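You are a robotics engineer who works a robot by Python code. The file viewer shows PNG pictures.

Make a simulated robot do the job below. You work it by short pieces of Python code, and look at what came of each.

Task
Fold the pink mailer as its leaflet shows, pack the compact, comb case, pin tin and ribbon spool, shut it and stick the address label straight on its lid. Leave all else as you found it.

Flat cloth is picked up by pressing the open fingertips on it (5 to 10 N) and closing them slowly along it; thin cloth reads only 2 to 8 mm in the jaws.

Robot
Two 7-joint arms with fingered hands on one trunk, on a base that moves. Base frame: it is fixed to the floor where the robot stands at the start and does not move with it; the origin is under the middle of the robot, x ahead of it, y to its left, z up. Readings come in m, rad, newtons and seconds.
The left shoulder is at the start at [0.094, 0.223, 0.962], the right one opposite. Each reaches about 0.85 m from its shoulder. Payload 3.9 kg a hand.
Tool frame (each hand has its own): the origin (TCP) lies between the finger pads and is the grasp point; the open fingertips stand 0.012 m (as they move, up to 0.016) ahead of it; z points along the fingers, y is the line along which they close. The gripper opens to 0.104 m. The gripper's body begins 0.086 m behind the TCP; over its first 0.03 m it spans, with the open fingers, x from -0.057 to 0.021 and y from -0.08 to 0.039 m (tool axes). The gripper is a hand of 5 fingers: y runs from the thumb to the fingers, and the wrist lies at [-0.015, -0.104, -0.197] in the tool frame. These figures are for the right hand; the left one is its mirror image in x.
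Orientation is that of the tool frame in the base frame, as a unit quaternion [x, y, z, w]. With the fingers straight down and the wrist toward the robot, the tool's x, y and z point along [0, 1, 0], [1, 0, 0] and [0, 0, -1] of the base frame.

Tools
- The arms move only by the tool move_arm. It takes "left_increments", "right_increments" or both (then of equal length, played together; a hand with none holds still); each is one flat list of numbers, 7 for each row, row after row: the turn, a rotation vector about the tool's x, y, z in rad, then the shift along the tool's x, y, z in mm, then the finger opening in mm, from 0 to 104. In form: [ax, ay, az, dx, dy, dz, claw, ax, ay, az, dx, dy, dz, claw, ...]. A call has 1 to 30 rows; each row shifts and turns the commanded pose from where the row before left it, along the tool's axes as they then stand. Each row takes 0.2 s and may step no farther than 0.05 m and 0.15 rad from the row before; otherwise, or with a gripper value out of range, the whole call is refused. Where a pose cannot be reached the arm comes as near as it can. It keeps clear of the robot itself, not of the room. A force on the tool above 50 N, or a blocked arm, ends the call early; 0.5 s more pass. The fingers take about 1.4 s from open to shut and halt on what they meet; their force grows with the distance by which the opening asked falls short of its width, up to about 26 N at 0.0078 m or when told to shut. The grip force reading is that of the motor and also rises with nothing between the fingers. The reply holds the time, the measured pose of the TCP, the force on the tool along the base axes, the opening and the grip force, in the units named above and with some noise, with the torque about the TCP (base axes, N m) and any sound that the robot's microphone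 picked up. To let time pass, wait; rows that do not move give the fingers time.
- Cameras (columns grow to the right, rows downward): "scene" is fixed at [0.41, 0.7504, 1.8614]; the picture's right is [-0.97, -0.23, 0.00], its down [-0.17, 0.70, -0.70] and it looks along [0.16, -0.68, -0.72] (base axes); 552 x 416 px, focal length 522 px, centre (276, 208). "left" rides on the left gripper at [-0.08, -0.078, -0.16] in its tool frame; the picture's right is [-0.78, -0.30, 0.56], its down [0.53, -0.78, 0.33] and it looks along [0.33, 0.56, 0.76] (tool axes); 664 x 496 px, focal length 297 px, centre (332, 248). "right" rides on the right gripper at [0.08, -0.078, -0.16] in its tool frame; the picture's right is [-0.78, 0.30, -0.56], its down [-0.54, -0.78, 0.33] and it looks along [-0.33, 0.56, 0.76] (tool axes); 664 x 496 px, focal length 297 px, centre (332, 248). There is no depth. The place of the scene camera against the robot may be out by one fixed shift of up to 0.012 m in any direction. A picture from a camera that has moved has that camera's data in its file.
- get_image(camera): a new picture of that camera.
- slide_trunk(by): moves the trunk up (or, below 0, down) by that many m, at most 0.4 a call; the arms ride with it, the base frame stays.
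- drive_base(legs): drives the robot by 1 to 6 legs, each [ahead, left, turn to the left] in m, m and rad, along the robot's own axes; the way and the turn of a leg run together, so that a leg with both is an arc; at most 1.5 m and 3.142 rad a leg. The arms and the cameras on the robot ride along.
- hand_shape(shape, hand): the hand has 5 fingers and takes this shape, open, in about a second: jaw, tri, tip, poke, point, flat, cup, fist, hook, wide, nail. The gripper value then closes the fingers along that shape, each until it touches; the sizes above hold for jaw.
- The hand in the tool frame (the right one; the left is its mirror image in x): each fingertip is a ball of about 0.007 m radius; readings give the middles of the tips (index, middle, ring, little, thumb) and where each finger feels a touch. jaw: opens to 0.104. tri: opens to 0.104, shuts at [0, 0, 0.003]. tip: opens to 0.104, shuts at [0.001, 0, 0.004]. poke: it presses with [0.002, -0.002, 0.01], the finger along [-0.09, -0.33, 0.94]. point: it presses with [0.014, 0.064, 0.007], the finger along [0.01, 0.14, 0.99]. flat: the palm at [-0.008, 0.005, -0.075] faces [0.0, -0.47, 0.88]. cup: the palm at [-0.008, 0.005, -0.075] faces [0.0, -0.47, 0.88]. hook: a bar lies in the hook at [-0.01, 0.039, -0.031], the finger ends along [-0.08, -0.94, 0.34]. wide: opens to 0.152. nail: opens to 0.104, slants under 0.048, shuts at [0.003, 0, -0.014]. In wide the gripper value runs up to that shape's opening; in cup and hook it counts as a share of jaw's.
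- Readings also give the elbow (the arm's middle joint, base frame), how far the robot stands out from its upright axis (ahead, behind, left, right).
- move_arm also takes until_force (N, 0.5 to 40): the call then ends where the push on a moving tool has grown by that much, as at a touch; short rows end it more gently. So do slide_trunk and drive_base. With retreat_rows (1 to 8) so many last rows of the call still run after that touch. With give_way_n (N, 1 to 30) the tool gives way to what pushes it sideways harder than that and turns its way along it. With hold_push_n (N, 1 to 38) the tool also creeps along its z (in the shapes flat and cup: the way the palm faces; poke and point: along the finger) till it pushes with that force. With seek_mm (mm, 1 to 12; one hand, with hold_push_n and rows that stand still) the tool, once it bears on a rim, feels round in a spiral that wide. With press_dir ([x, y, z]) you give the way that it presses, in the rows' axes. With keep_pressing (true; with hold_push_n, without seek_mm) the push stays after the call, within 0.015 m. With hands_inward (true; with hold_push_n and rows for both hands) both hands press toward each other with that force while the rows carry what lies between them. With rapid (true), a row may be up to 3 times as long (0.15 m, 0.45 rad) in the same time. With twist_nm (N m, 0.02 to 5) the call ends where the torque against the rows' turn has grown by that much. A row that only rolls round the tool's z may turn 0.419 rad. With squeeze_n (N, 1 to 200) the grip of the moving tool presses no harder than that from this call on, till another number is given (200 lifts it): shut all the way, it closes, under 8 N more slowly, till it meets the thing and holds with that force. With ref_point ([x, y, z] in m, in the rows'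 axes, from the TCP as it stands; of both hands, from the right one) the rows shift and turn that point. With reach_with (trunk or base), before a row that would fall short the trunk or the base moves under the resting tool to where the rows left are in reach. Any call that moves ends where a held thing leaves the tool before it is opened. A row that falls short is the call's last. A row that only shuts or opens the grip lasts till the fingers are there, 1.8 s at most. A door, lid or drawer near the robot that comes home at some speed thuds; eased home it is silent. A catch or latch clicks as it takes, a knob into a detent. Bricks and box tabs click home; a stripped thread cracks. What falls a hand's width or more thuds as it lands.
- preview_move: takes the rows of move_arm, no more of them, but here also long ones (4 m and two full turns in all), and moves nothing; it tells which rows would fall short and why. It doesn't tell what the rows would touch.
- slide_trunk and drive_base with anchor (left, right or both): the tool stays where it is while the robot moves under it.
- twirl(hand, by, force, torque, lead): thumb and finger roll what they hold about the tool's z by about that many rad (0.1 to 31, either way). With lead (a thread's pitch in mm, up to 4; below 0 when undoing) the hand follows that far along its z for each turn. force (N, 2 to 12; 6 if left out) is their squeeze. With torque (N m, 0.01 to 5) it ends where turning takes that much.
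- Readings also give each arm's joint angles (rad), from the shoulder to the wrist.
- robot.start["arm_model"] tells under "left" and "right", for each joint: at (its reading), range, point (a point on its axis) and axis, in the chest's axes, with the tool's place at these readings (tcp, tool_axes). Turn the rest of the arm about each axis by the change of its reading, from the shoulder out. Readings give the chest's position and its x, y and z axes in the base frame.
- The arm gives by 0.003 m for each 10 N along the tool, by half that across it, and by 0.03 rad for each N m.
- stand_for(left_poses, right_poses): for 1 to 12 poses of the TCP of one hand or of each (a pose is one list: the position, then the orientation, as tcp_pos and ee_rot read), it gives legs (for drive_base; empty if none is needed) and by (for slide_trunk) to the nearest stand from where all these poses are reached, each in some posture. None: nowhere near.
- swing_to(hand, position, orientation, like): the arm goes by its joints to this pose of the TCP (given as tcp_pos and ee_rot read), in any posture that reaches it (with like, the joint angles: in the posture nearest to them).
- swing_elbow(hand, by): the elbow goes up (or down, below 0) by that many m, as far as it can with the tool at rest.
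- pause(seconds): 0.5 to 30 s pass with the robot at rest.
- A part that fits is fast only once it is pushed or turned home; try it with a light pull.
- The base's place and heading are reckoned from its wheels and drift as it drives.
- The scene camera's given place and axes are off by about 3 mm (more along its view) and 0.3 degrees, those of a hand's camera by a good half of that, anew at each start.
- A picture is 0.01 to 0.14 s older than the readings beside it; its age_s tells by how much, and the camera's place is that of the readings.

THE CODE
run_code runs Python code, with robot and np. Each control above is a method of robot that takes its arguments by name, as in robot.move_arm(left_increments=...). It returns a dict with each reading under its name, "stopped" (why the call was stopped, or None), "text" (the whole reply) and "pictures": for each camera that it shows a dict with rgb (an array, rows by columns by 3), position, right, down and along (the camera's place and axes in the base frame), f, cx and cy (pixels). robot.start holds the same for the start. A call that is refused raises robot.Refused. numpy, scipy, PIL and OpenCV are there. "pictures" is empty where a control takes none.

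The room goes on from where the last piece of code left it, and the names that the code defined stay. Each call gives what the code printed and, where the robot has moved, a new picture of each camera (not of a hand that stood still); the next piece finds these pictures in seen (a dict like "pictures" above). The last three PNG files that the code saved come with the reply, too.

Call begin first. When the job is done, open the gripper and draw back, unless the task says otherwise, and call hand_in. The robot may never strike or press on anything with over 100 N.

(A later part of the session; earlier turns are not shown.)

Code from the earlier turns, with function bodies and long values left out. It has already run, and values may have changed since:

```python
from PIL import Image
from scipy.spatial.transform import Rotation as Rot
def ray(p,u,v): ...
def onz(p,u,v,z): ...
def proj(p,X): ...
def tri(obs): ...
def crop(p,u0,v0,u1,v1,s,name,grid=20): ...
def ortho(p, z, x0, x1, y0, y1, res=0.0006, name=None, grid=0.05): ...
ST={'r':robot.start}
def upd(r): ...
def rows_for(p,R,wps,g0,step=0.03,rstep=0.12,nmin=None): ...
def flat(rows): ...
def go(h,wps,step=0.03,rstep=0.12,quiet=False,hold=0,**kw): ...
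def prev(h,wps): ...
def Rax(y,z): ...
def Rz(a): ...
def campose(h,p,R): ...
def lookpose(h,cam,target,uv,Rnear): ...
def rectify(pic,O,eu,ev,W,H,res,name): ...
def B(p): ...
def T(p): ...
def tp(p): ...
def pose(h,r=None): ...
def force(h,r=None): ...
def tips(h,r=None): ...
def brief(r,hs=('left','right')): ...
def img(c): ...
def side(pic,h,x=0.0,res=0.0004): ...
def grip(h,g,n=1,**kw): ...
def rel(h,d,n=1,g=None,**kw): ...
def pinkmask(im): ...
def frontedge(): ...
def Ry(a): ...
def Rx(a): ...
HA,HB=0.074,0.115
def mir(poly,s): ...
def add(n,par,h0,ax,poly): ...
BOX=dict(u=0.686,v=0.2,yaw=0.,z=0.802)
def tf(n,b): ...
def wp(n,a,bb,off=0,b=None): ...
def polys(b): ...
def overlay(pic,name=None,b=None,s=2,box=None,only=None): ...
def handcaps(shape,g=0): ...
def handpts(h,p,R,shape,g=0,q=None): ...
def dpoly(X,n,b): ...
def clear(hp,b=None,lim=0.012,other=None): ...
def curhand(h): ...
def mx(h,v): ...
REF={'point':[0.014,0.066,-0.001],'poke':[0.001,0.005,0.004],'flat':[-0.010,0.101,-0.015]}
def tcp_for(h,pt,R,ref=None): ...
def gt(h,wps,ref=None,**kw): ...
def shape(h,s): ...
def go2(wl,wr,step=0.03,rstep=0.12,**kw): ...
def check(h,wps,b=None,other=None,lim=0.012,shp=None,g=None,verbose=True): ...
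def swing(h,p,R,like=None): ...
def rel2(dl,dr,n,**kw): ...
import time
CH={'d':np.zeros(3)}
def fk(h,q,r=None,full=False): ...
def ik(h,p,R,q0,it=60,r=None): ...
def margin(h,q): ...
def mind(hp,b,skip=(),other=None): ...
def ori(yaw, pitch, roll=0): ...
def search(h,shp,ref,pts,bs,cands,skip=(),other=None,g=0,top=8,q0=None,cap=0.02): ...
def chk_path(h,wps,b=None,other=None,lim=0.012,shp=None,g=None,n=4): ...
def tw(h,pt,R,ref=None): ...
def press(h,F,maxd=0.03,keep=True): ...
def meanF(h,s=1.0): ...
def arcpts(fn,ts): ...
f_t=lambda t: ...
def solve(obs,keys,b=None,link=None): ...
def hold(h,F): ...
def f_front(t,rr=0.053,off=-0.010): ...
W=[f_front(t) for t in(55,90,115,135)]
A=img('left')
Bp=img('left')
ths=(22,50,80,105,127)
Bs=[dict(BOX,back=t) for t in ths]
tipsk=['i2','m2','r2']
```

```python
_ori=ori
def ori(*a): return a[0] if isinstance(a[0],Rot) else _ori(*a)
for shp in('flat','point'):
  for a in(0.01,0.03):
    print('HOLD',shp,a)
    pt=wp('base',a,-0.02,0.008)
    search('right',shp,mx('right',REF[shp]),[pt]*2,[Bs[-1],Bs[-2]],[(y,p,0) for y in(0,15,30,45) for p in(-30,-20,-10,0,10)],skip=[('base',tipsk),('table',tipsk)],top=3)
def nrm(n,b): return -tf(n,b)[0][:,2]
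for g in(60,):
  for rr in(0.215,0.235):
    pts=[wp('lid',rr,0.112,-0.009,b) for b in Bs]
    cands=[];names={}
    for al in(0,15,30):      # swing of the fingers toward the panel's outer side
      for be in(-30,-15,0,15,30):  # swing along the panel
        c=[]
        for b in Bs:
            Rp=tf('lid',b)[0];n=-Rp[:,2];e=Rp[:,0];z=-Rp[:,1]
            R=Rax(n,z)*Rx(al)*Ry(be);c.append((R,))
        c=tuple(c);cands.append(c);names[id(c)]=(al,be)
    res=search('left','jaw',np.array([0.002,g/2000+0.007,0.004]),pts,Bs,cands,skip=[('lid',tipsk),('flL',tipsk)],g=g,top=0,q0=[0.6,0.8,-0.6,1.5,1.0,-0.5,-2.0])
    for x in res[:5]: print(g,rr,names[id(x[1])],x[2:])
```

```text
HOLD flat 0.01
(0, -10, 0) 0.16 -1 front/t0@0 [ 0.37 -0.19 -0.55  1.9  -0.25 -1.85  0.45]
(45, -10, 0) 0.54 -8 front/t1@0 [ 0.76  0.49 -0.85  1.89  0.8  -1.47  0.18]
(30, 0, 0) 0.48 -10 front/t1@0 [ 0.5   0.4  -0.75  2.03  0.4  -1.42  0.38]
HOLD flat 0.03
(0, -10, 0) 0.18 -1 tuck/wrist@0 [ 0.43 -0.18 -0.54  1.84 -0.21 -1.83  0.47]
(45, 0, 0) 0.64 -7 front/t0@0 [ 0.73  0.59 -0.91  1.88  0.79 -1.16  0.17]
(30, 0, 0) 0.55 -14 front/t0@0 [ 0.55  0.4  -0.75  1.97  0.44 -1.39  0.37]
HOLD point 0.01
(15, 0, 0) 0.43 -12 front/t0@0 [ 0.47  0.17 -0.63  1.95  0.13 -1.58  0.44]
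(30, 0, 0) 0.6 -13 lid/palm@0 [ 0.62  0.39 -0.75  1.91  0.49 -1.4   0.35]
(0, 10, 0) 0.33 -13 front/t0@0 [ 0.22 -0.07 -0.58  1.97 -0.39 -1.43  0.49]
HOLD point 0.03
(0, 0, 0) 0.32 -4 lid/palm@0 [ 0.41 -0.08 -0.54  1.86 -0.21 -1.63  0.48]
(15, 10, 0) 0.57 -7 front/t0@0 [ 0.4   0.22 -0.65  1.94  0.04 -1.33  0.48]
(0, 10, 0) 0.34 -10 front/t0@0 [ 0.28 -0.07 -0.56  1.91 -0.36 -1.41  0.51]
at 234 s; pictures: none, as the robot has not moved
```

```python
hpL=curhand('left')
for t in(70,80,85,90,95): print(t,mind(hpL,dict(BOX,back=t),[('base',['i2','m2','r2','t2','t1']),('table',['i2','m2','r2','t2','t1'])]))
def touchpose(h,shp,R,n,a,bb,b,g=0,ref=None,pans=None,side=-1,gap=0.0):
    # pose whose reference point lies over (a,bb) of panel n, slid along the normal until the hand just touches
    ref=mx(h,REF[shp]) if ref is None else ref;N=tf(n,b)[0][:,2]*side
    p=wp(n,a,bb,0.04*side,b)-R.apply(ref);hp=handpts(h,p,R,shp,g)
    X=hp[1].copy();tot=0
    for _ in range(25):
        d=np.min([dpoly(X,m,b)-hp[2] for m in (pans or [n])],0);i=d.argmin()
        if abs(d[i]-gap)<3e-4: break
        X-=N*(d[i]-gap);tot+=d[i]-gap
    return p-N*tot,hp[0][i]
def searchp(h,shp,n,a,bb,bs,cands,pans=None,other=None,g=0,top=6,skip=(),q0=None,side=-1,ref=None,cap=0.02,allow=('i1','i2','m1','m2','r1','r2')):
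    res=[];pans=pans or [n];sk=[(m,list(allow)) for m in pans]+list(skip)
    for c in cands:
        q=np.array(ST['r'][h+'_joint angles'] if q0 is None else q0);mg=9;md=(1,'');ok=True;parts=[]
        for k,b in enumerate(bs):
            f=k/max(1,len(bs)-1);o=np.array(c[0])*(1-f)+np.array(c[1])*f;R=ori(*o)
            p,part=touchpose(h,shp,R,n,a,bb,b,g,ref,pans,side);parts.append(str(part))
            q,e=ik(h,p,R,q,it=50)
            if e>0.003: ok=False;break
            mg=min(mg,margin(h,q));d=mind(handpts(h,p,R,shp,g,q),b,sk,other);md=min(md,(d[0],d[1]+'@%d'%k))
            if md[0]<-0.01: ok=False;break
        if ok: res.append((min(md[0],cap)*50+min(mg,0.4),c,round(float(mg),2),round(md[0]*1000),md[1],' '.join(parts),q.round(2)))
    res.sort(key=lambda x:-x[0])
    for x in res[:top]: print(*x[1:])
    return res
Bs=[dict(BOX,back=t) for t in(21,42,63,85)]
t0=time.time()
for shp,ps in(('flat',(25,35,45)),('point',(55,70,85))):
    searchp('right',shp,'flR',0.235,-0.135,Bs,[((y0,p0,0),(y1,p1,r1)) for y0 in(50,65,80) for p0 in ps for y1 in(65,85) for p1 in ps[:2] for r1 in(0,-40)],pans=['flR','lid'],other=hpL)
print(time.time()-t0)
```

```text
70 (np.float64(0.0033094440718037825), 'back/l2')
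80 (np.float64(-0.0005675614463055171), 'back/l2')
85 (np.float64(-0.002601854156433856), 'back/l2')
90 (np.float64(-0.01560044986308802), 'flL/wrist')
95 (np.float64(-0.032268947884082674), 'flL/wrist')
2.663477897644043
at 234 s; pictures: none, as the robot has not moved
```

```python
def show(h,shp,n,a,bb,bs,c,pans=None,other=None,g=0,side=-1,ref=None,lim=0.008,q0=None):
    q=np.array(ST['r'][h+'_joint angles'] if q0 is None else q0);W=[]
    for k,b in enumerate(bs):
        f=k/max(1,len(bs)-1);R=ori(*(np.array(c[0])*(1-f)+np.array(c[1])*f))
        p,part=touchpose(h,shp,R,n,a,bb,b,g,ref,pans,side);q,e=ik(h,p,R,q,it=150);W.append((p,R))
        print(k,p,part,'e%.3f'%e,q.round(2),clear(handpts(h,p,R,shp,g,q),b,lim,other))
    return W
show('right','flat','flR',0.235,-0.135,Bs,((65,35,0),(85,35,0)),['flR','lid'],hpL)
show('right','point','flR',0.235,-0.14,Bs,((65,70,0),(85,55,0)),['flR','lid'],hpL);
```

```text
0 [0.757  0.0044 0.7619] i1 e0.052 [ 1.2   0.24 -1.92  0.05  0.24  1.23  1.19] flR/i0:3 flR/i1:0 flR/i2:5 flR/m1:8 table/wrist:5 spool/palm:-16 spool/wrist:-37 comb/wrist:-9 tin/wrist:-14
1 [0.7466 0.0003 0.8128] i1 e0.046 [ 1.28  0.26 -2.01  0.05  0.25  1.36  1.24] flR/i0:7 flR/i1:0 flR/i2:4
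2 [ 0.7168 -0.0028  0.8577] i1 e0.030 [ 1.34  0.28 -2.09  0.05  0.28  1.51  1.26] flR/i1:0 flR/i2:2
3 [ 0.6667 -0.0048  0.8879] i1 e0.002 [ 1.38  0.3  -2.11  0.05  0.25  1.66  1.26] flR/i1:0 flR/i2:1
0 [0.7974 0.0369 0.7787] i1 e0.124 [ 1.06  0.19 -0.82  0.05 -0.29  1.46  1.  ] flR/i0:6 flR/i1:0 flR/i2:2 table/cam:-14 table/fore:-24 table/l0:8 table/l1:-8 table/l2:-7 table/m0:8 table/m1:-8 table/m2:-7 table/palm:-17 table/r0:8 table/r1:-8 table/r2:-7 table/t0:-15 table/t1:-10 table/t2:0 table/wrist:-38 spool/palm:1 spool/wrist:-7 comb/fore:-45 tin/wrist:4
1 [0.7746 0.0325 0.8334] i1 e0.095 [ 1.15  0.23 -0.88  0.05 -0.37  1.52  1.12] flR/i0:6 flR/i1:0 flR/i2:3 table/wrist:-24 leaflet/wrist:5 spool/cam:-8 spool/palm:-16 spool/wrist:-38 comb/cam:-14 comb/fore:-1 comb/wrist:-18 tin/wrist:-48
2 [0.7327 0.0286 0.8785] i1 e0.060 [ 1.22  0.26 -0.93  0.05 -0.45  1.62  1.22] flR/i0:6 flR/i1:0 flR/i2:3
3 [0.6732 0.0252 0.9053] i1 e0.018 [ 1.27  0.28 -0.94  0.05 -0.56  1.74  1.26] flR/i0:6 flR/i1:0 flR/i2:1 flR/t2:7
at 234 s; pictures: none, as the robot has not moved
```

```python
_hc=handcaps
def handcaps(shape,g=0):
    C=_hc(shape,g)
    if shape=='hook':
        mcp={'i':(8,24,-80),'m':(-11,26,-80),'r':(-28,22,-83),'l':(-44,16,-88)}
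        for n,x,t in(('i',9,(34,-16)),('m',-10,(39,-8)),('r',-28,(34,-14)),('l',-47,(25,-26))):
            pts=[mcp[n],(x,t[0]+26,t[1]-36),(x,t[0]+19,t[1]-8),(x,t[0],t[1])]
            for k in range(3): C.append((n+str(k),pts[k],pts[k+1],(9.5,8,7)[k]))
        pts=[(8,-25,-98),(25,5,-75),(42,35,-55),(49,50,-42)]
        for k in range(3): C.append(('t'+str(k),pts[k],pts[k+1],(15,10,8)[k]))
    return C
HOOK=np.array([0.0,0.044,-0.029])
ths=(20,45,70,100,128)
Bs=[dict(BOX,back=t) for t in ths]
for du in(0,0.06,0.10):
    CH['d']=np.array([du,0,0]);print('du',du)
    res=search('right','jaw',np.zeros(3),[wp('inR',0.02,-0.222,0.013)]*2,[Bs[-1],Bs[-2]],[(y,0,0) for y in(20,35,50,65,80)],skip=[(n,['i2','m2','r2','t2','t1','l2']) for n in('inR','ridR','outR','table')],g=50,top=2)
    R=ori(*res[0][1]);hpR=handpts('right',wp('inR',0.02,-0.222,0.013),R,'jaw',50,res[0][5])
    pts=[wp('tuck',0.349,-0.02,0,b) for b in Bs]
    cands=[tuple((y0+(y1-y0)*k/4,p0+(p1-p0)*k/4,0) for k in range(5)) for y0 in(0,-15) for y1 in(0,-15,-30) for p0 in(0,10) for p1 in(0,15,30)]
    res=search('left','hook',HOOK,pts,Bs,cands,skip=[('tuck',['i2','m2','r2','l2','i1','m1','r1','l1'])],other=hpR,top=0)
    for x in res[:3]: print(x[1][0],x[1][-1],x[2:])
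CH['d']=np.zeros(3)
```

```text
du 0
(20, 0, 0) 0.74 9 beR/i0@1 [ 0.69  0.72 -0.68  1.77  0.75 -1.19  0.31]
(35, 0, 0) 0.82 3 beR/i1@0 [ 0.83  0.83 -0.87  1.69  1.05 -1.03  0.04]
du 0.06
(20, 0, 0) 0.51 9 beR/i0@1 [ 0.53  0.81 -0.61  2.    0.71 -1.23  0.41]
(35, 0, 0) 0.58 3 beR/i1@0 [ 0.69  0.94 -0.81  1.93  0.98 -1.04  0.16]
(-15.0, 10.0, 0) (-30.0, 0.0, 0) (np.float64(0.03), 7, 'tuck/t2@0', array([ 1.18,  0.33, -1.  ,  2.44,  0.89, -1.98,  1.13]))
(-15.0, 10.0, 0) (-15.0, 0.0, 0) (np.float64(0.02), 5, 'tuck/t2@4', array([ 1.45,  0.29, -1.25,  2.42,  0.97, -1.99,  1.6 ]))
(-15.0, 10.0, 0) (0.0, 30.0, 0) (np.float64(0.02), 5, 'tuck/t2@4', array([ 2.03, -0.13, -2.  ,  2.45,  0.85, -1.97,  2.6 ]))
du 0.1
(20, 0, 0) 0.37 9 beR/i0@1 [ 0.41  0.87 -0.56  2.14  0.67 -1.24  0.47]
(35, 0, 0) 0.44 3 beR/i1@0 [ 0.57  1.01 -0.75  2.07  0.94 -1.03  0.23]
(0.0, 10.0, 0) (0.0, 0.0, 0) (np.float64(0.03), 5, 'tuck/t2@0', array([ 1.76,  0.11, -1.47,  2.42,  1.24, -1.97,  2.22]))
(0.0, 0.0, 0) (0.0, 0.0, 0) (np.float64(0.02), 5, 'tuck/t2@1', array([ 1.75,  0.11, -1.47,  2.42,  1.23, -1.99,  2.21]))
(0.0, 10.0, 0) (0.0, 15.0, 0) (np.float64(0.02), 5, 'tuck/t2@4', array([ 1.93, -0.03, -1.72,  2.49,  1.09, -1.98,  2.47]))
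at 234 s; pictures: none, as the robot has not moved
```

```python
for du in(0.05,0.07):
  CH['d']=np.array([du,0,0]);print('du',du)
  for bb in(-0.04,0.0):
    pts=[wp('tuck',0.349,bb,0,b) for b in Bs]
    cands=[tuple((y0+(y1-y0)*max(0,k-1)/3,p0+(p1-p0)*k/4,0) for k in range(5)) for y0 in(-15,-25) for y1 in(-30,-45,-60) for p0 in(10,15) for p1 in(0,15,30)]
    res=search('left','hook',HOOK,pts,Bs,cands,skip=[('tuck',['i2','m2','r2','l2','i1','m1','r1','l1','t2'])],other=hpR,top=0)
    for x in res[:4]: print(bb,x[1][0],x[1][-1],x[2:])
CH['d']=np.zeros(3)
```

```text
du 0.05
-0.04 (-15.0, 15.0, 0) (-45.0, 15.0, 0) (np.float64(-0.02), 16, 'tuck/m0@0', array([ 0.8 ,  0.35, -0.79,  2.49,  0.61, -1.7 ,  0.58]))
-0.04 (-15.0, 15.0, 0) (-60.0, 30.0, 0) (np.float64(-0.02), 15, 'tuck/m0@1', array([ 0.6 ,  0.59, -0.7 ,  2.44,  0.79, -1.08,  0.24]))
-0.04 (-15.0, 15.0, 0) (-60.0, 15.0, 0) (np.float64(-0.02), 15, 'tuck/m0@4', array([ 0.78,  0.43, -0.67,  2.4 ,  0.91, -1.52,  0.29]))
-0.04 (-15.0, 15.0, 0) (-30.0, 0.0, 0) (np.float64(-0.02), 14, 'tuck/i0@4', array([ 1.18,  0.26, -1.01,  2.38,  0.84, -1.98,  1.1 ]))
0.0 (-25.0, 15.0, 0) (-60.0, 15.0, 0) (np.float64(0.08), 15, 'tuck/m0@4', array([ 0.77,  0.62, -0.62,  2.43,  1.05, -1.41,  0.26]))
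0.0 (-15.0, 15.0, 0) (-60.0, 15.0, 0) (np.float64(0.08), 15, 'tuck/m0@4', array([ 0.73,  0.56, -0.56,  2.43,  1.03, -1.47,  0.23]))
0.0 (-25.0, 15.0, 0) (-60.0, 30.0, 0) (np.float64(0.05), 16, 'tuck/m0@1', array([ 0.54,  0.74, -0.59,  2.47,  0.94, -0.99,  0.16]))
0.0 (-15.0, 10.0, 0) (-60.0, 30.0, 0) (np.float64(0.04), 16, 'tuck/m0@1', array([ 0.55,  0.75, -0.61,  2.47,  0.93, -0.98,  0.18]))
du 0.07
-0.04 (-25.0, 15.0, 0) (-60.0, 15.0, 0) (np.float64(0.05), 15, 'tuck/m0@4', array([ 0.79,  0.46, -0.71,  2.47,  0.9 , -1.52,  0.36]))
-0.04 (-15.0, 15.0, 0) (-60.0, 15.0, 0) (np.float64(0.05), 15, 'tuck/m0@4', array([ 0.74,  0.4 , -0.65,  2.47,  0.88, -1.58,  0.31]))
-0.04 (-15.0, 10.0, 0) (-60.0, 15.0, 0) (np.float64(0.05), 15, 'tuck/m0@4', array([ 0.78,  0.44, -0.69,  2.47,  0.89, -1.54,  0.35]))
-0.04 (-25.0, 10.0, 0) (-60.0, 15.0, 0) (np.float64(0.05), 15, 'tuck/i0@2', array([ 0.82,  0.49, -0.74,  2.47,  0.91, -1.49,  0.39]))
0.0 (-15.0, 10.0, 0) (-60.0, 15.0, 0) (np.float64(0.02), 15, 'tuck/m0@4', array([ 0.73,  0.58, -0.58,  2.49,  1.03, -1.48,  0.28]))
0.0 (-25.0, 15.0, 0) (-60.0, 15.0, 0) (np.float64(0.02), 15, 'tuck/m0@4', array([ 0.74,  0.6 , -0.6 ,  2.49,  1.03, -1.45,  0.29]))
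0.0 (-25.0, 10.0, 0) (-60.0, 15.0, 0) (np.float64(0.02), 15, 'tuck/i0@2', array([ 0.76,  0.63, -0.62,  2.49,  1.04, -1.43,  0.31]))
0.0 (-25.0, 15.0, 0) (-60.0, 0.0, 0) (np.float64(0.12), 12, 'tuck/i0@4', array([ 0.94,  0.45, -0.64,  2.4 ,  1.15, -1.81,  0.39]))
at 234 s; pictures: none, as the robot has not moved
```

```python
r=rel('left',[0,0,0.02],4)
r=go('left',[(pose('left')[0]+[0,0,0.09],None),([0.62,0.33,0.97],ori(-30,5))])
W=[(pose('right')[0]+[-0.01,-0.08,0.05],ori(30,30)),([0.45,-0.02,0.92],ori(25,0))]
chk_path('right',W,other=curhand('left'))
r=go('right',W)
shape('right','jaw');shape('left','hook')
r=go('right',[([0.52,-0.03,0.92],ori(25,0),50)])
r=upd(robot.drive_base(legs=[[0.08,0,0]]));brief(r);print(r['robot x, y, heading'],r['left_fingertips'])
A=img('left');Bp=img('right');overlay(A,'a.png');overlay(Bp,'b.png');
```

```text
left p [0.6196 0.3348 0.9712] y [ 0.86 -0.5   0.09] z [ 0.08 -0.05 -1.  ] F [-0.   0.4 -0.4] gap 0.1007 gf 0.0
right 0 err 0.000 margin 0.08 min 28 mm front/r2
right 1 err 0.004 margin 0.02 min 15 mm feR/r2
right p [0.4036 0.038  0.8438] y [0.83 0.45 0.34] z [ 0.3   0.17 -0.94] F [-0.6  0.5  0.4] gap 0.0959 gf 0.0
   right hand out of reach, approached as far as the arm can: row 7 (row 7: joint 4 at its end (1 is at the shoulder); short by 0.028 m and 0.087 rad)
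right p [ 0.5181 -0.0273  0.9209] y [0.91 0.42 0.  ] z [ 0. -0. -1.] F [-0.1 -0.  -1.4] gap 0.0473 gf 0.0
left p [0.7038 0.3315 0.9688] y [ 0.86 -0.5   0.09] z [ 0.07 -0.05 -1.  ] F [ 0.3 -0.1  0. ] gap 0.0401 gf 0.1
right p [ 0.5999 -0.028   0.92  ] y [ 0.91  0.42 -0.  ] z [-0. -0. -1.] F [ 0.3  0.3 -0.1] gap 0.0496 gf 0.1
[0.1837, 0.154, -0.261] [[-0.008, 0.0331, -0.0176], [0.0104, 0.0372, -0.0101], [0.0295, 0.031, -0.0162], [0.0466, 0.0216, -0.0295], [-0.0496, 0.0491, -0.0424]]
at 248 s; pictures: scene, right, left, a.png, b.png
```

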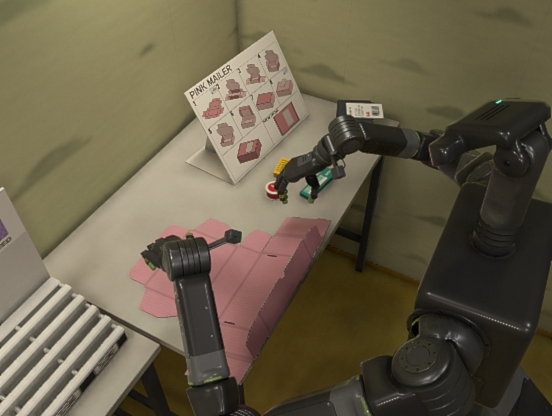

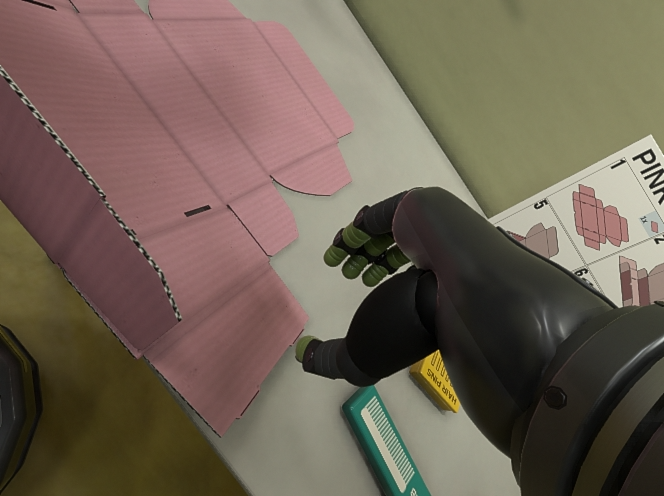

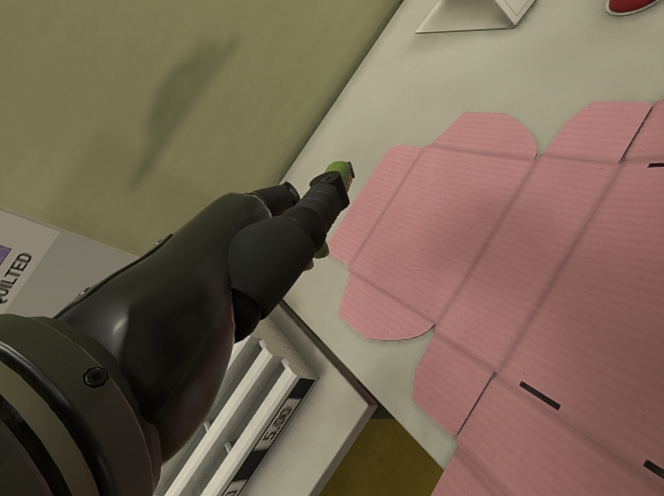

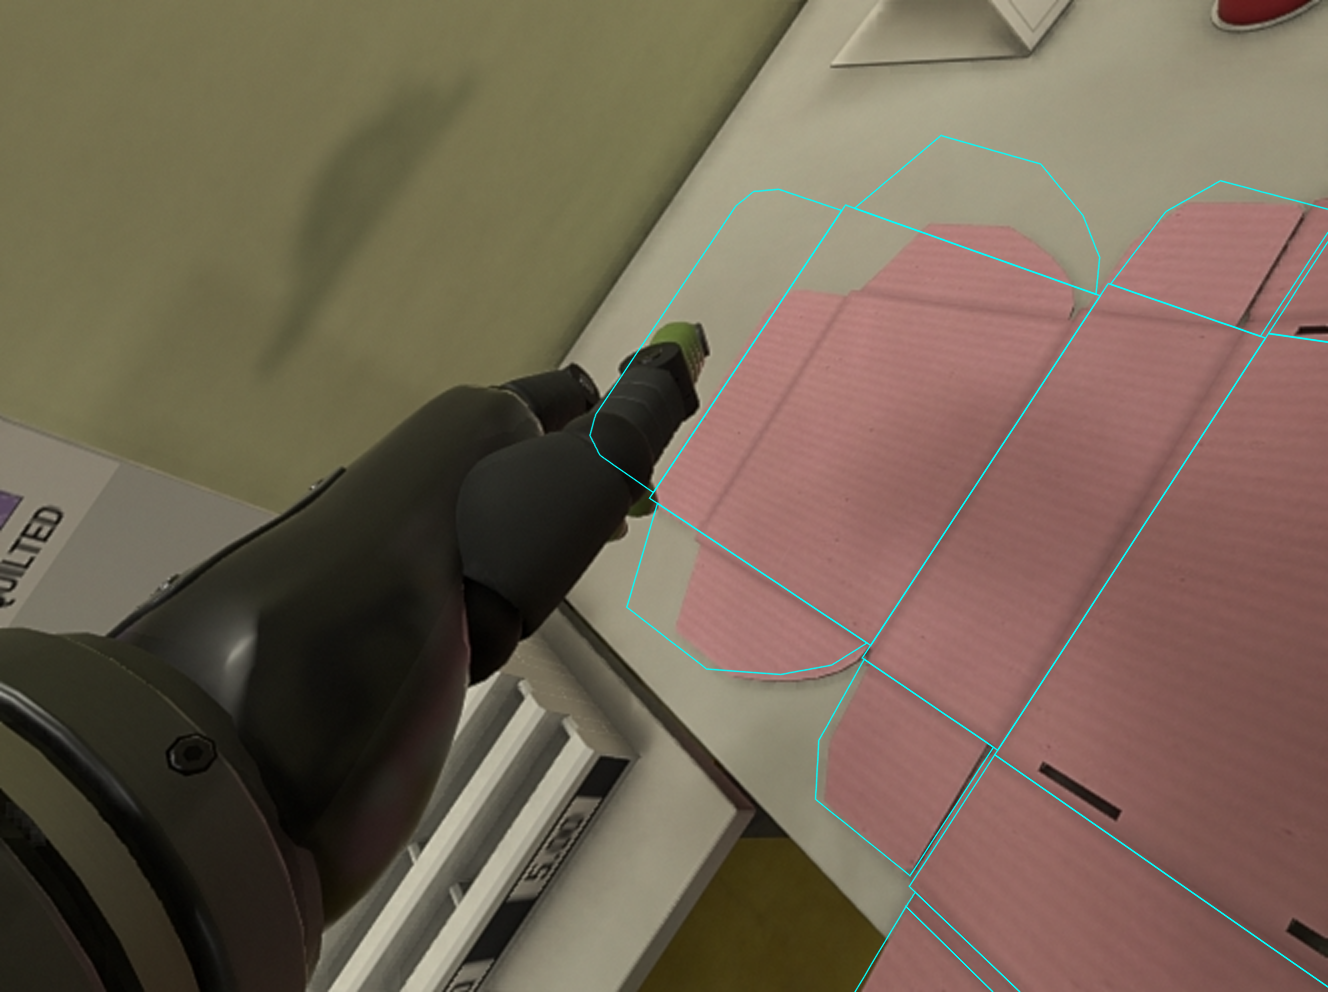

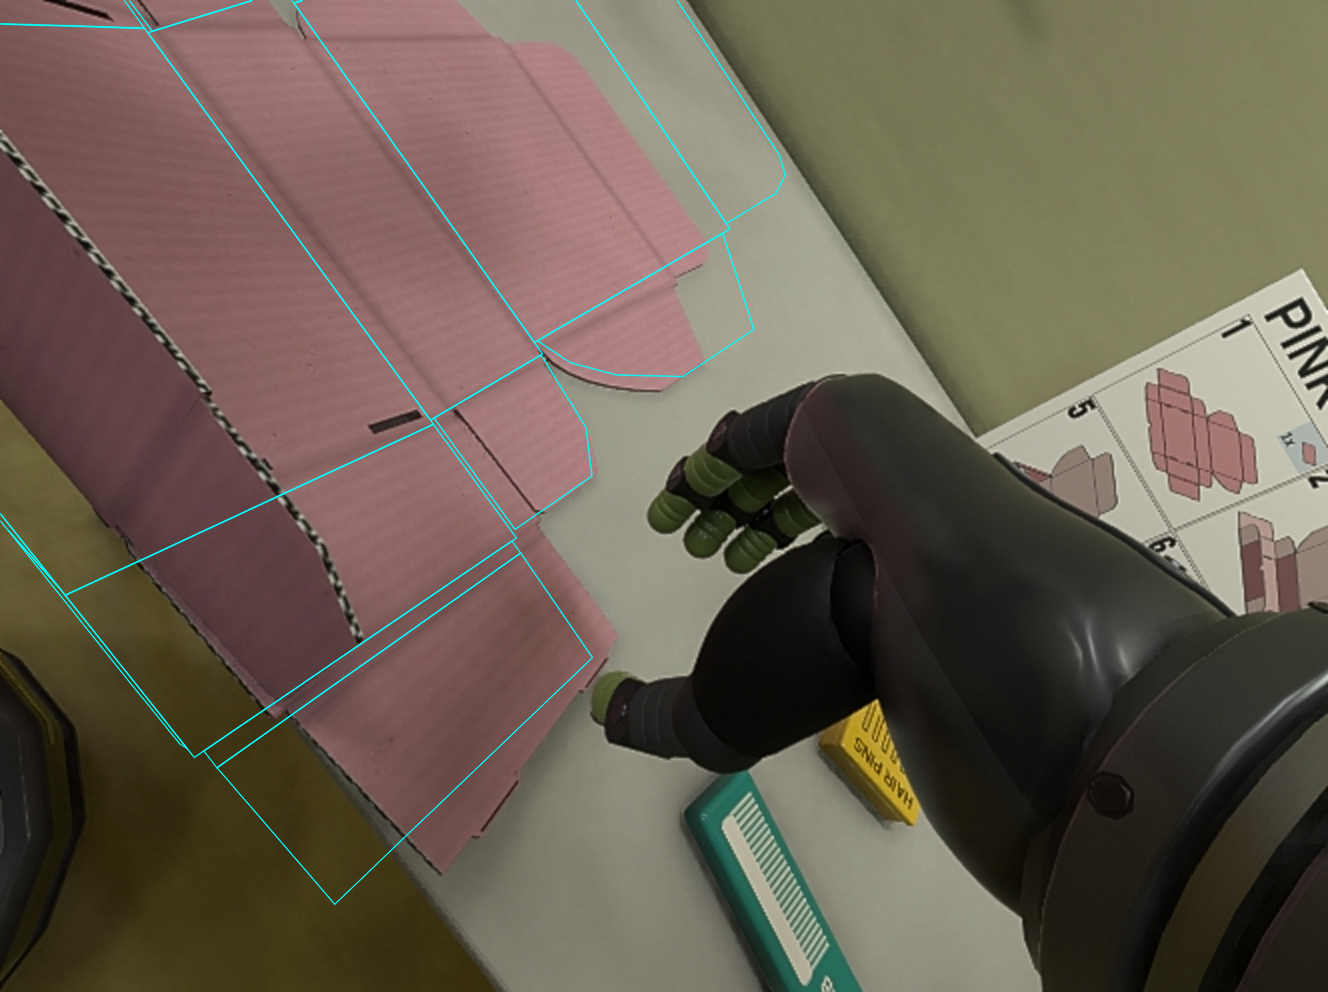

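```python
def lk(c): c['back']=c['tilt']
c=solve([(Bp,'beR',0.076,-0.1125,228,205),(Bp,'beR',0.076,-0.1815,270,257),(Bp,'inR',0.069,-0.258,308,317),(Bp,'inR',-0.069,-0.258,221,437),(Bp,'flR',0.144,-0.105,272,178),(A,'beL',0.076,0.1125,496,373),(A,'beL',0.076,0.1815,456,435),(A,'flL',0.144,0.105,434,326),(A,'beR',0.076,-0.1125,620,162),(A,'flR',0.26,-0.164,464,112)],['u','v','yaw','tilt'],b=dict(BOX,tilt=25),link=lk)
BOX.update(u=c['u'],v=c['v'],yaw=c['yaw'])
ph=wp('inR',0.016,-0.222,0.013);RHr=ori(22,0)
r=go('right',[(ph+[0,0,0.07],RHr,50)])
r=go('right',[(ph+[0,0,0.008],RHr)],step=0.004)
press('right',18,0.02);print(tips('right'))
A=img('left');overlay(A,'a.png');overlay(img('right'),'b.png');
```

```text
{'u': 0.5704, 'v': 0.199, 'yaw': 1.9371, 'tilt': 20.3706} res [-1.5  1.1 -2.2  2.   0.6  2.   0.4  1.3 -3.2 -1.1 -0.5 -3.   0.9  1.3  1.2 -2.5 -4.7  2.3 -1.5  1.3]
right p [ 0.5928 -0.0216  0.886 ] y [0.93 0.37 0.  ] z [ 0.  0. -1.] F [ 0.7 -0.  -0.1] gap 0.0496 gf 0.0
right p [ 0.5943 -0.023   0.8196] y [0.93 0.37 0.  ] z [ 0.  0. -1.] F [ 0.3  0.4 -0.2] gap 0.0496 gf 0.0
right p [ 0.5951 -0.0222  0.8143] y [0.93 0.38 0.01] z [ 0.01  0.   -1.  ] F [-1.1 -0.9 18.7] gap 0.0509 gf 0.2
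   left_mean force: [-0.15, 0.15, -0.09] | right_mean force: [-1.42, -0.74, 15.82] | right_still pressing with: 18 | right_touch: [[0.0095, 0.0344, 0.012], [-0.0089, 0.0312, 0.0119], -, -, [0.0035, -0.0398, 0.0127]]
[[ 0.6237 -0.0043  0.8113]
 [ 0.6289 -0.0205  0.8107]
 [ 0.6359 -0.035   0.8139]
 [ 0.6426 -0.048   0.8265]
 [ 0.5636 -0.0349  0.8117]]
at 258 s; pictures: scene, right, a.png, b.png
```

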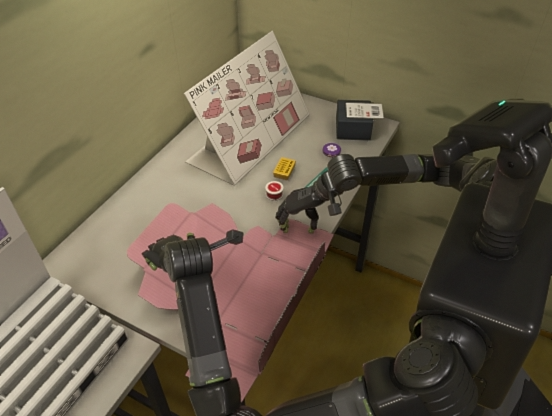

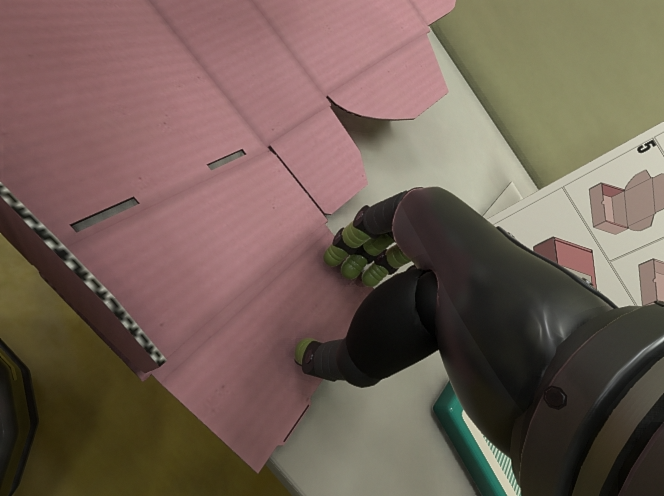

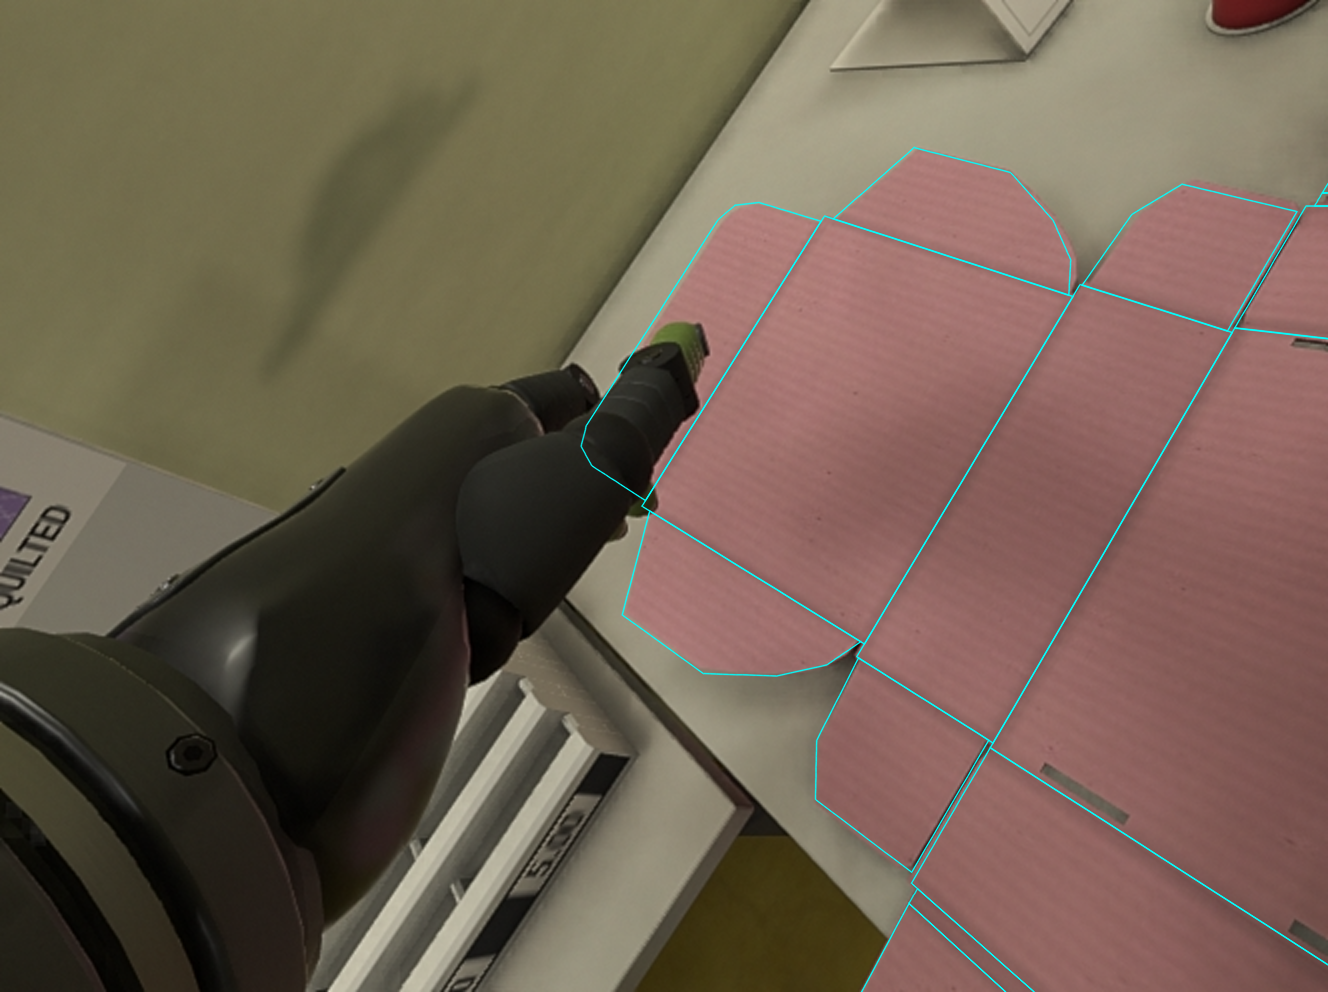

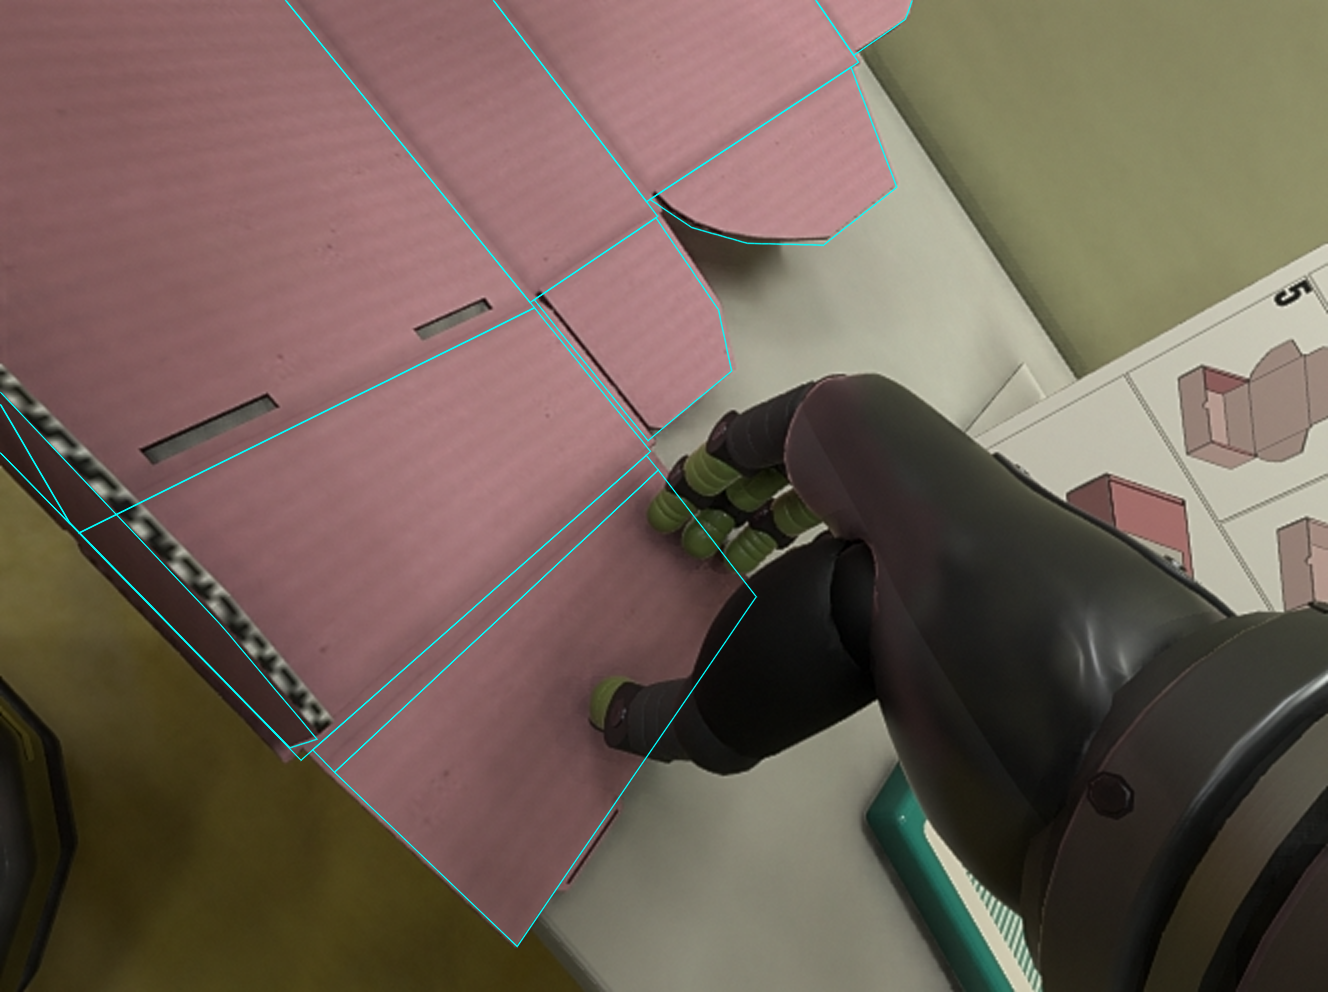

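```python
BOX.update(back=21,front=92)
hpR=curhand('right')
def f_back(t,bb=0.0,d=(0,0,0)):
    R=ori(np.interp(t,[20,50,130],[-8,-10,-50]),np.interp(t,[20,130],[8,15]))
    return (wp('tuck',0.349,bb,0,dict(BOX,back=t))+d-R.apply(HOOK),R)
W=[f_back(21,d=(0.03,0,0.06)),f_back(21,d=(0.03,0,-0.006)),f_back(21,d=(0.002,0,-0.006))]
chk_path('left',W,other=hpR)
ts=(30,45,60,75,90,100)
check('left',[f_back(t) for t in ts],b=[dict(BOX,back=t) for t in ts],other=hpR,lim=0.006)
prev('left',W+[f_back(t) for t in ts]);
```

```text
left 0 err 0.000 margin 0.11 min 40 mm tuck/m2
left 1 err 0.000 margin -0.10 min 10 mm tuck/t1
left 2 err 0.000 margin 0.09 min -2 mm tuck/l2
0 err 0.0001 [ 1.2   0.05 -0.85  0.96  0.41 -1.12  0.55] tuck/i1:-1 tuck/i2:-1 tuck/l1:0 tuck/l2:-8 tuck/r2:4 tuck/t2:5
1 err 0.0003 [ 1.2   0.13 -0.83  1.28  0.42 -1.34  0.6 ] tuck/i1:-1 tuck/i2:-5 tuck/l1:1 tuck/l2:-8 tuck/r2:2 tuck/t2:6
2 err 0.0001 [ 1.18  0.21 -0.8   1.57  0.5  -1.5   0.6 ] tuck/i1:-2 tuck/i2:-7 tuck/l1:4 tuck/l2:-8 tuck/m2:4 tuck/r2:1
3 err 0.0001 [ 1.15  0.29 -0.75  1.83  0.6  -1.62  0.58] tuck/i1:-3 tuck/i2:-8 tuck/l2:-4 tuck/m2:1 tuck/r2:1
4 err 0.0001 [ 1.09  0.34 -0.71  2.08  0.7  -1.7   0.59] tuck/i1:-6 tuck/i2:-5 tuck/l2:1 tuck/m2:-3 tuck/r2:1
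5 err 0.0000 [ 1.04  0.38 -0.69  2.24  0.76 -1.72  0.61] tuck/i1:-7 tuck/i2:-6 tuck/l2:4 tuck/m2:-6 tuck/r2:0
every row is in reach
left fingertips at the last pose, as now bent (base frame): [[0.618, 0.047, 1.058], [0.635, 0.055, 1.052], [0.645, 0.073, 1.056], [0.65, 0.093, 1.068], [0.594, 0.013, 1.086]]
at 258 s; pictures: scene
```

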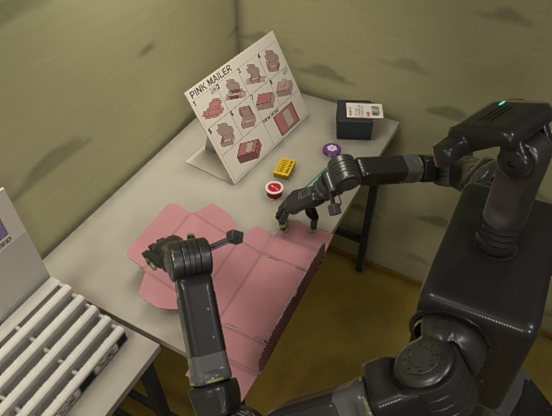

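```python
def f_back(t,bb=0.0,d=(0,0,0)):
    R=ori(np.interp(t,[20,70,130],[-16,-18,-50]),np.interp(t,[20,130],[8,15]))
    return (wp('tuck',0.349,bb,0,dict(BOX,back=t))+d-R.apply(HOOK),R)
W=[f_back(21,d=(0.03,0,0.06)),f_back(21,d=(0.03,0,-0.012)),f_back(21,d=(0.002,0,-0.012))]
chk_path('left',W,other=hpR)
r=go('left',W,step=0.02)
r=go('left',[f_back(t,d=(0,0,-0.004)) for t in(25,30,35,40)],step=0.008);print(meanF('left'))
r=go('left',[f_back(t,d=(0,0,-0.002)) for t in(45,50,55,60)],step=0.008);print(meanF('left'))
overlay(img('right'),'b.png',b=dict(BOX,back=60));overlay(img('scene'),'c.png',b=dict(BOX,back=60),s=4,box=(110,150,380,416));
```

```text
left 0 err 0.000 margin 0.10 min 41 mm tuck/m2
left 1 err 0.001 margin -0.22 min 2 mm tuck/t1
left 2 err 0.022 margin -0.30 min -7 mm tuck/t2
left p [0.8653 0.2225 0.8528] y [ 0.95 -0.27  0.14] z [ 0.14 -0.04 -0.99] F [1.9 0.6 0.4] gap 0.0401 gf 0.1
   left_touch: [-, -, -, [0.0468, 0.0247, -0.0368], [-0.055, 0.0512, -0.0345]] | right_still pressing with: 18 | right_touch: [[0.0095, 0.0341, 0.0126], [-0.0083, 0.032, 0.0115], -, -, [0.0039, -0.0352, 0.0122]]
left p [0.8191 0.2202 0.9373] y [ 0.95 -0.28  0.16] z [ 0.15 -0.05 -0.99] F [ 0.7 -0.3 -0.4] gap 0.0401 gf 0.0
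   left_touch: [-, -, -, [0.0456, 0.0176, -0.035], -] | right_still pressing with: 18 | right_touch: [[0.0106, 0.0351, 0.0116], [-0.009, 0.0313, 0.0117], -, -, [0.0039, -0.0358, 0.0118]]
[ 0.13  0.21 -0.58]
left p [0.7453 0.217  0.9998] y [ 0.94 -0.3   0.18] z [ 0.17 -0.05 -0.98] F [ 1.9 -0.  -0.5] gap 0.0399 gf 0.0
   left_touch: [[-0.0099, 0.0282, -0.021], -, -, [0.0437, 0.0173, -0.0331], -] | right_still pressing with: 18 | right_touch: [-, [-0.0086, 0.0311, 0.0127], -, -, [0.0044, -0.0365, 0.0116]]
[ 0.62 -0.18 -0.67]
at 270 s; pictures: scene, left, b.png, c.png
```

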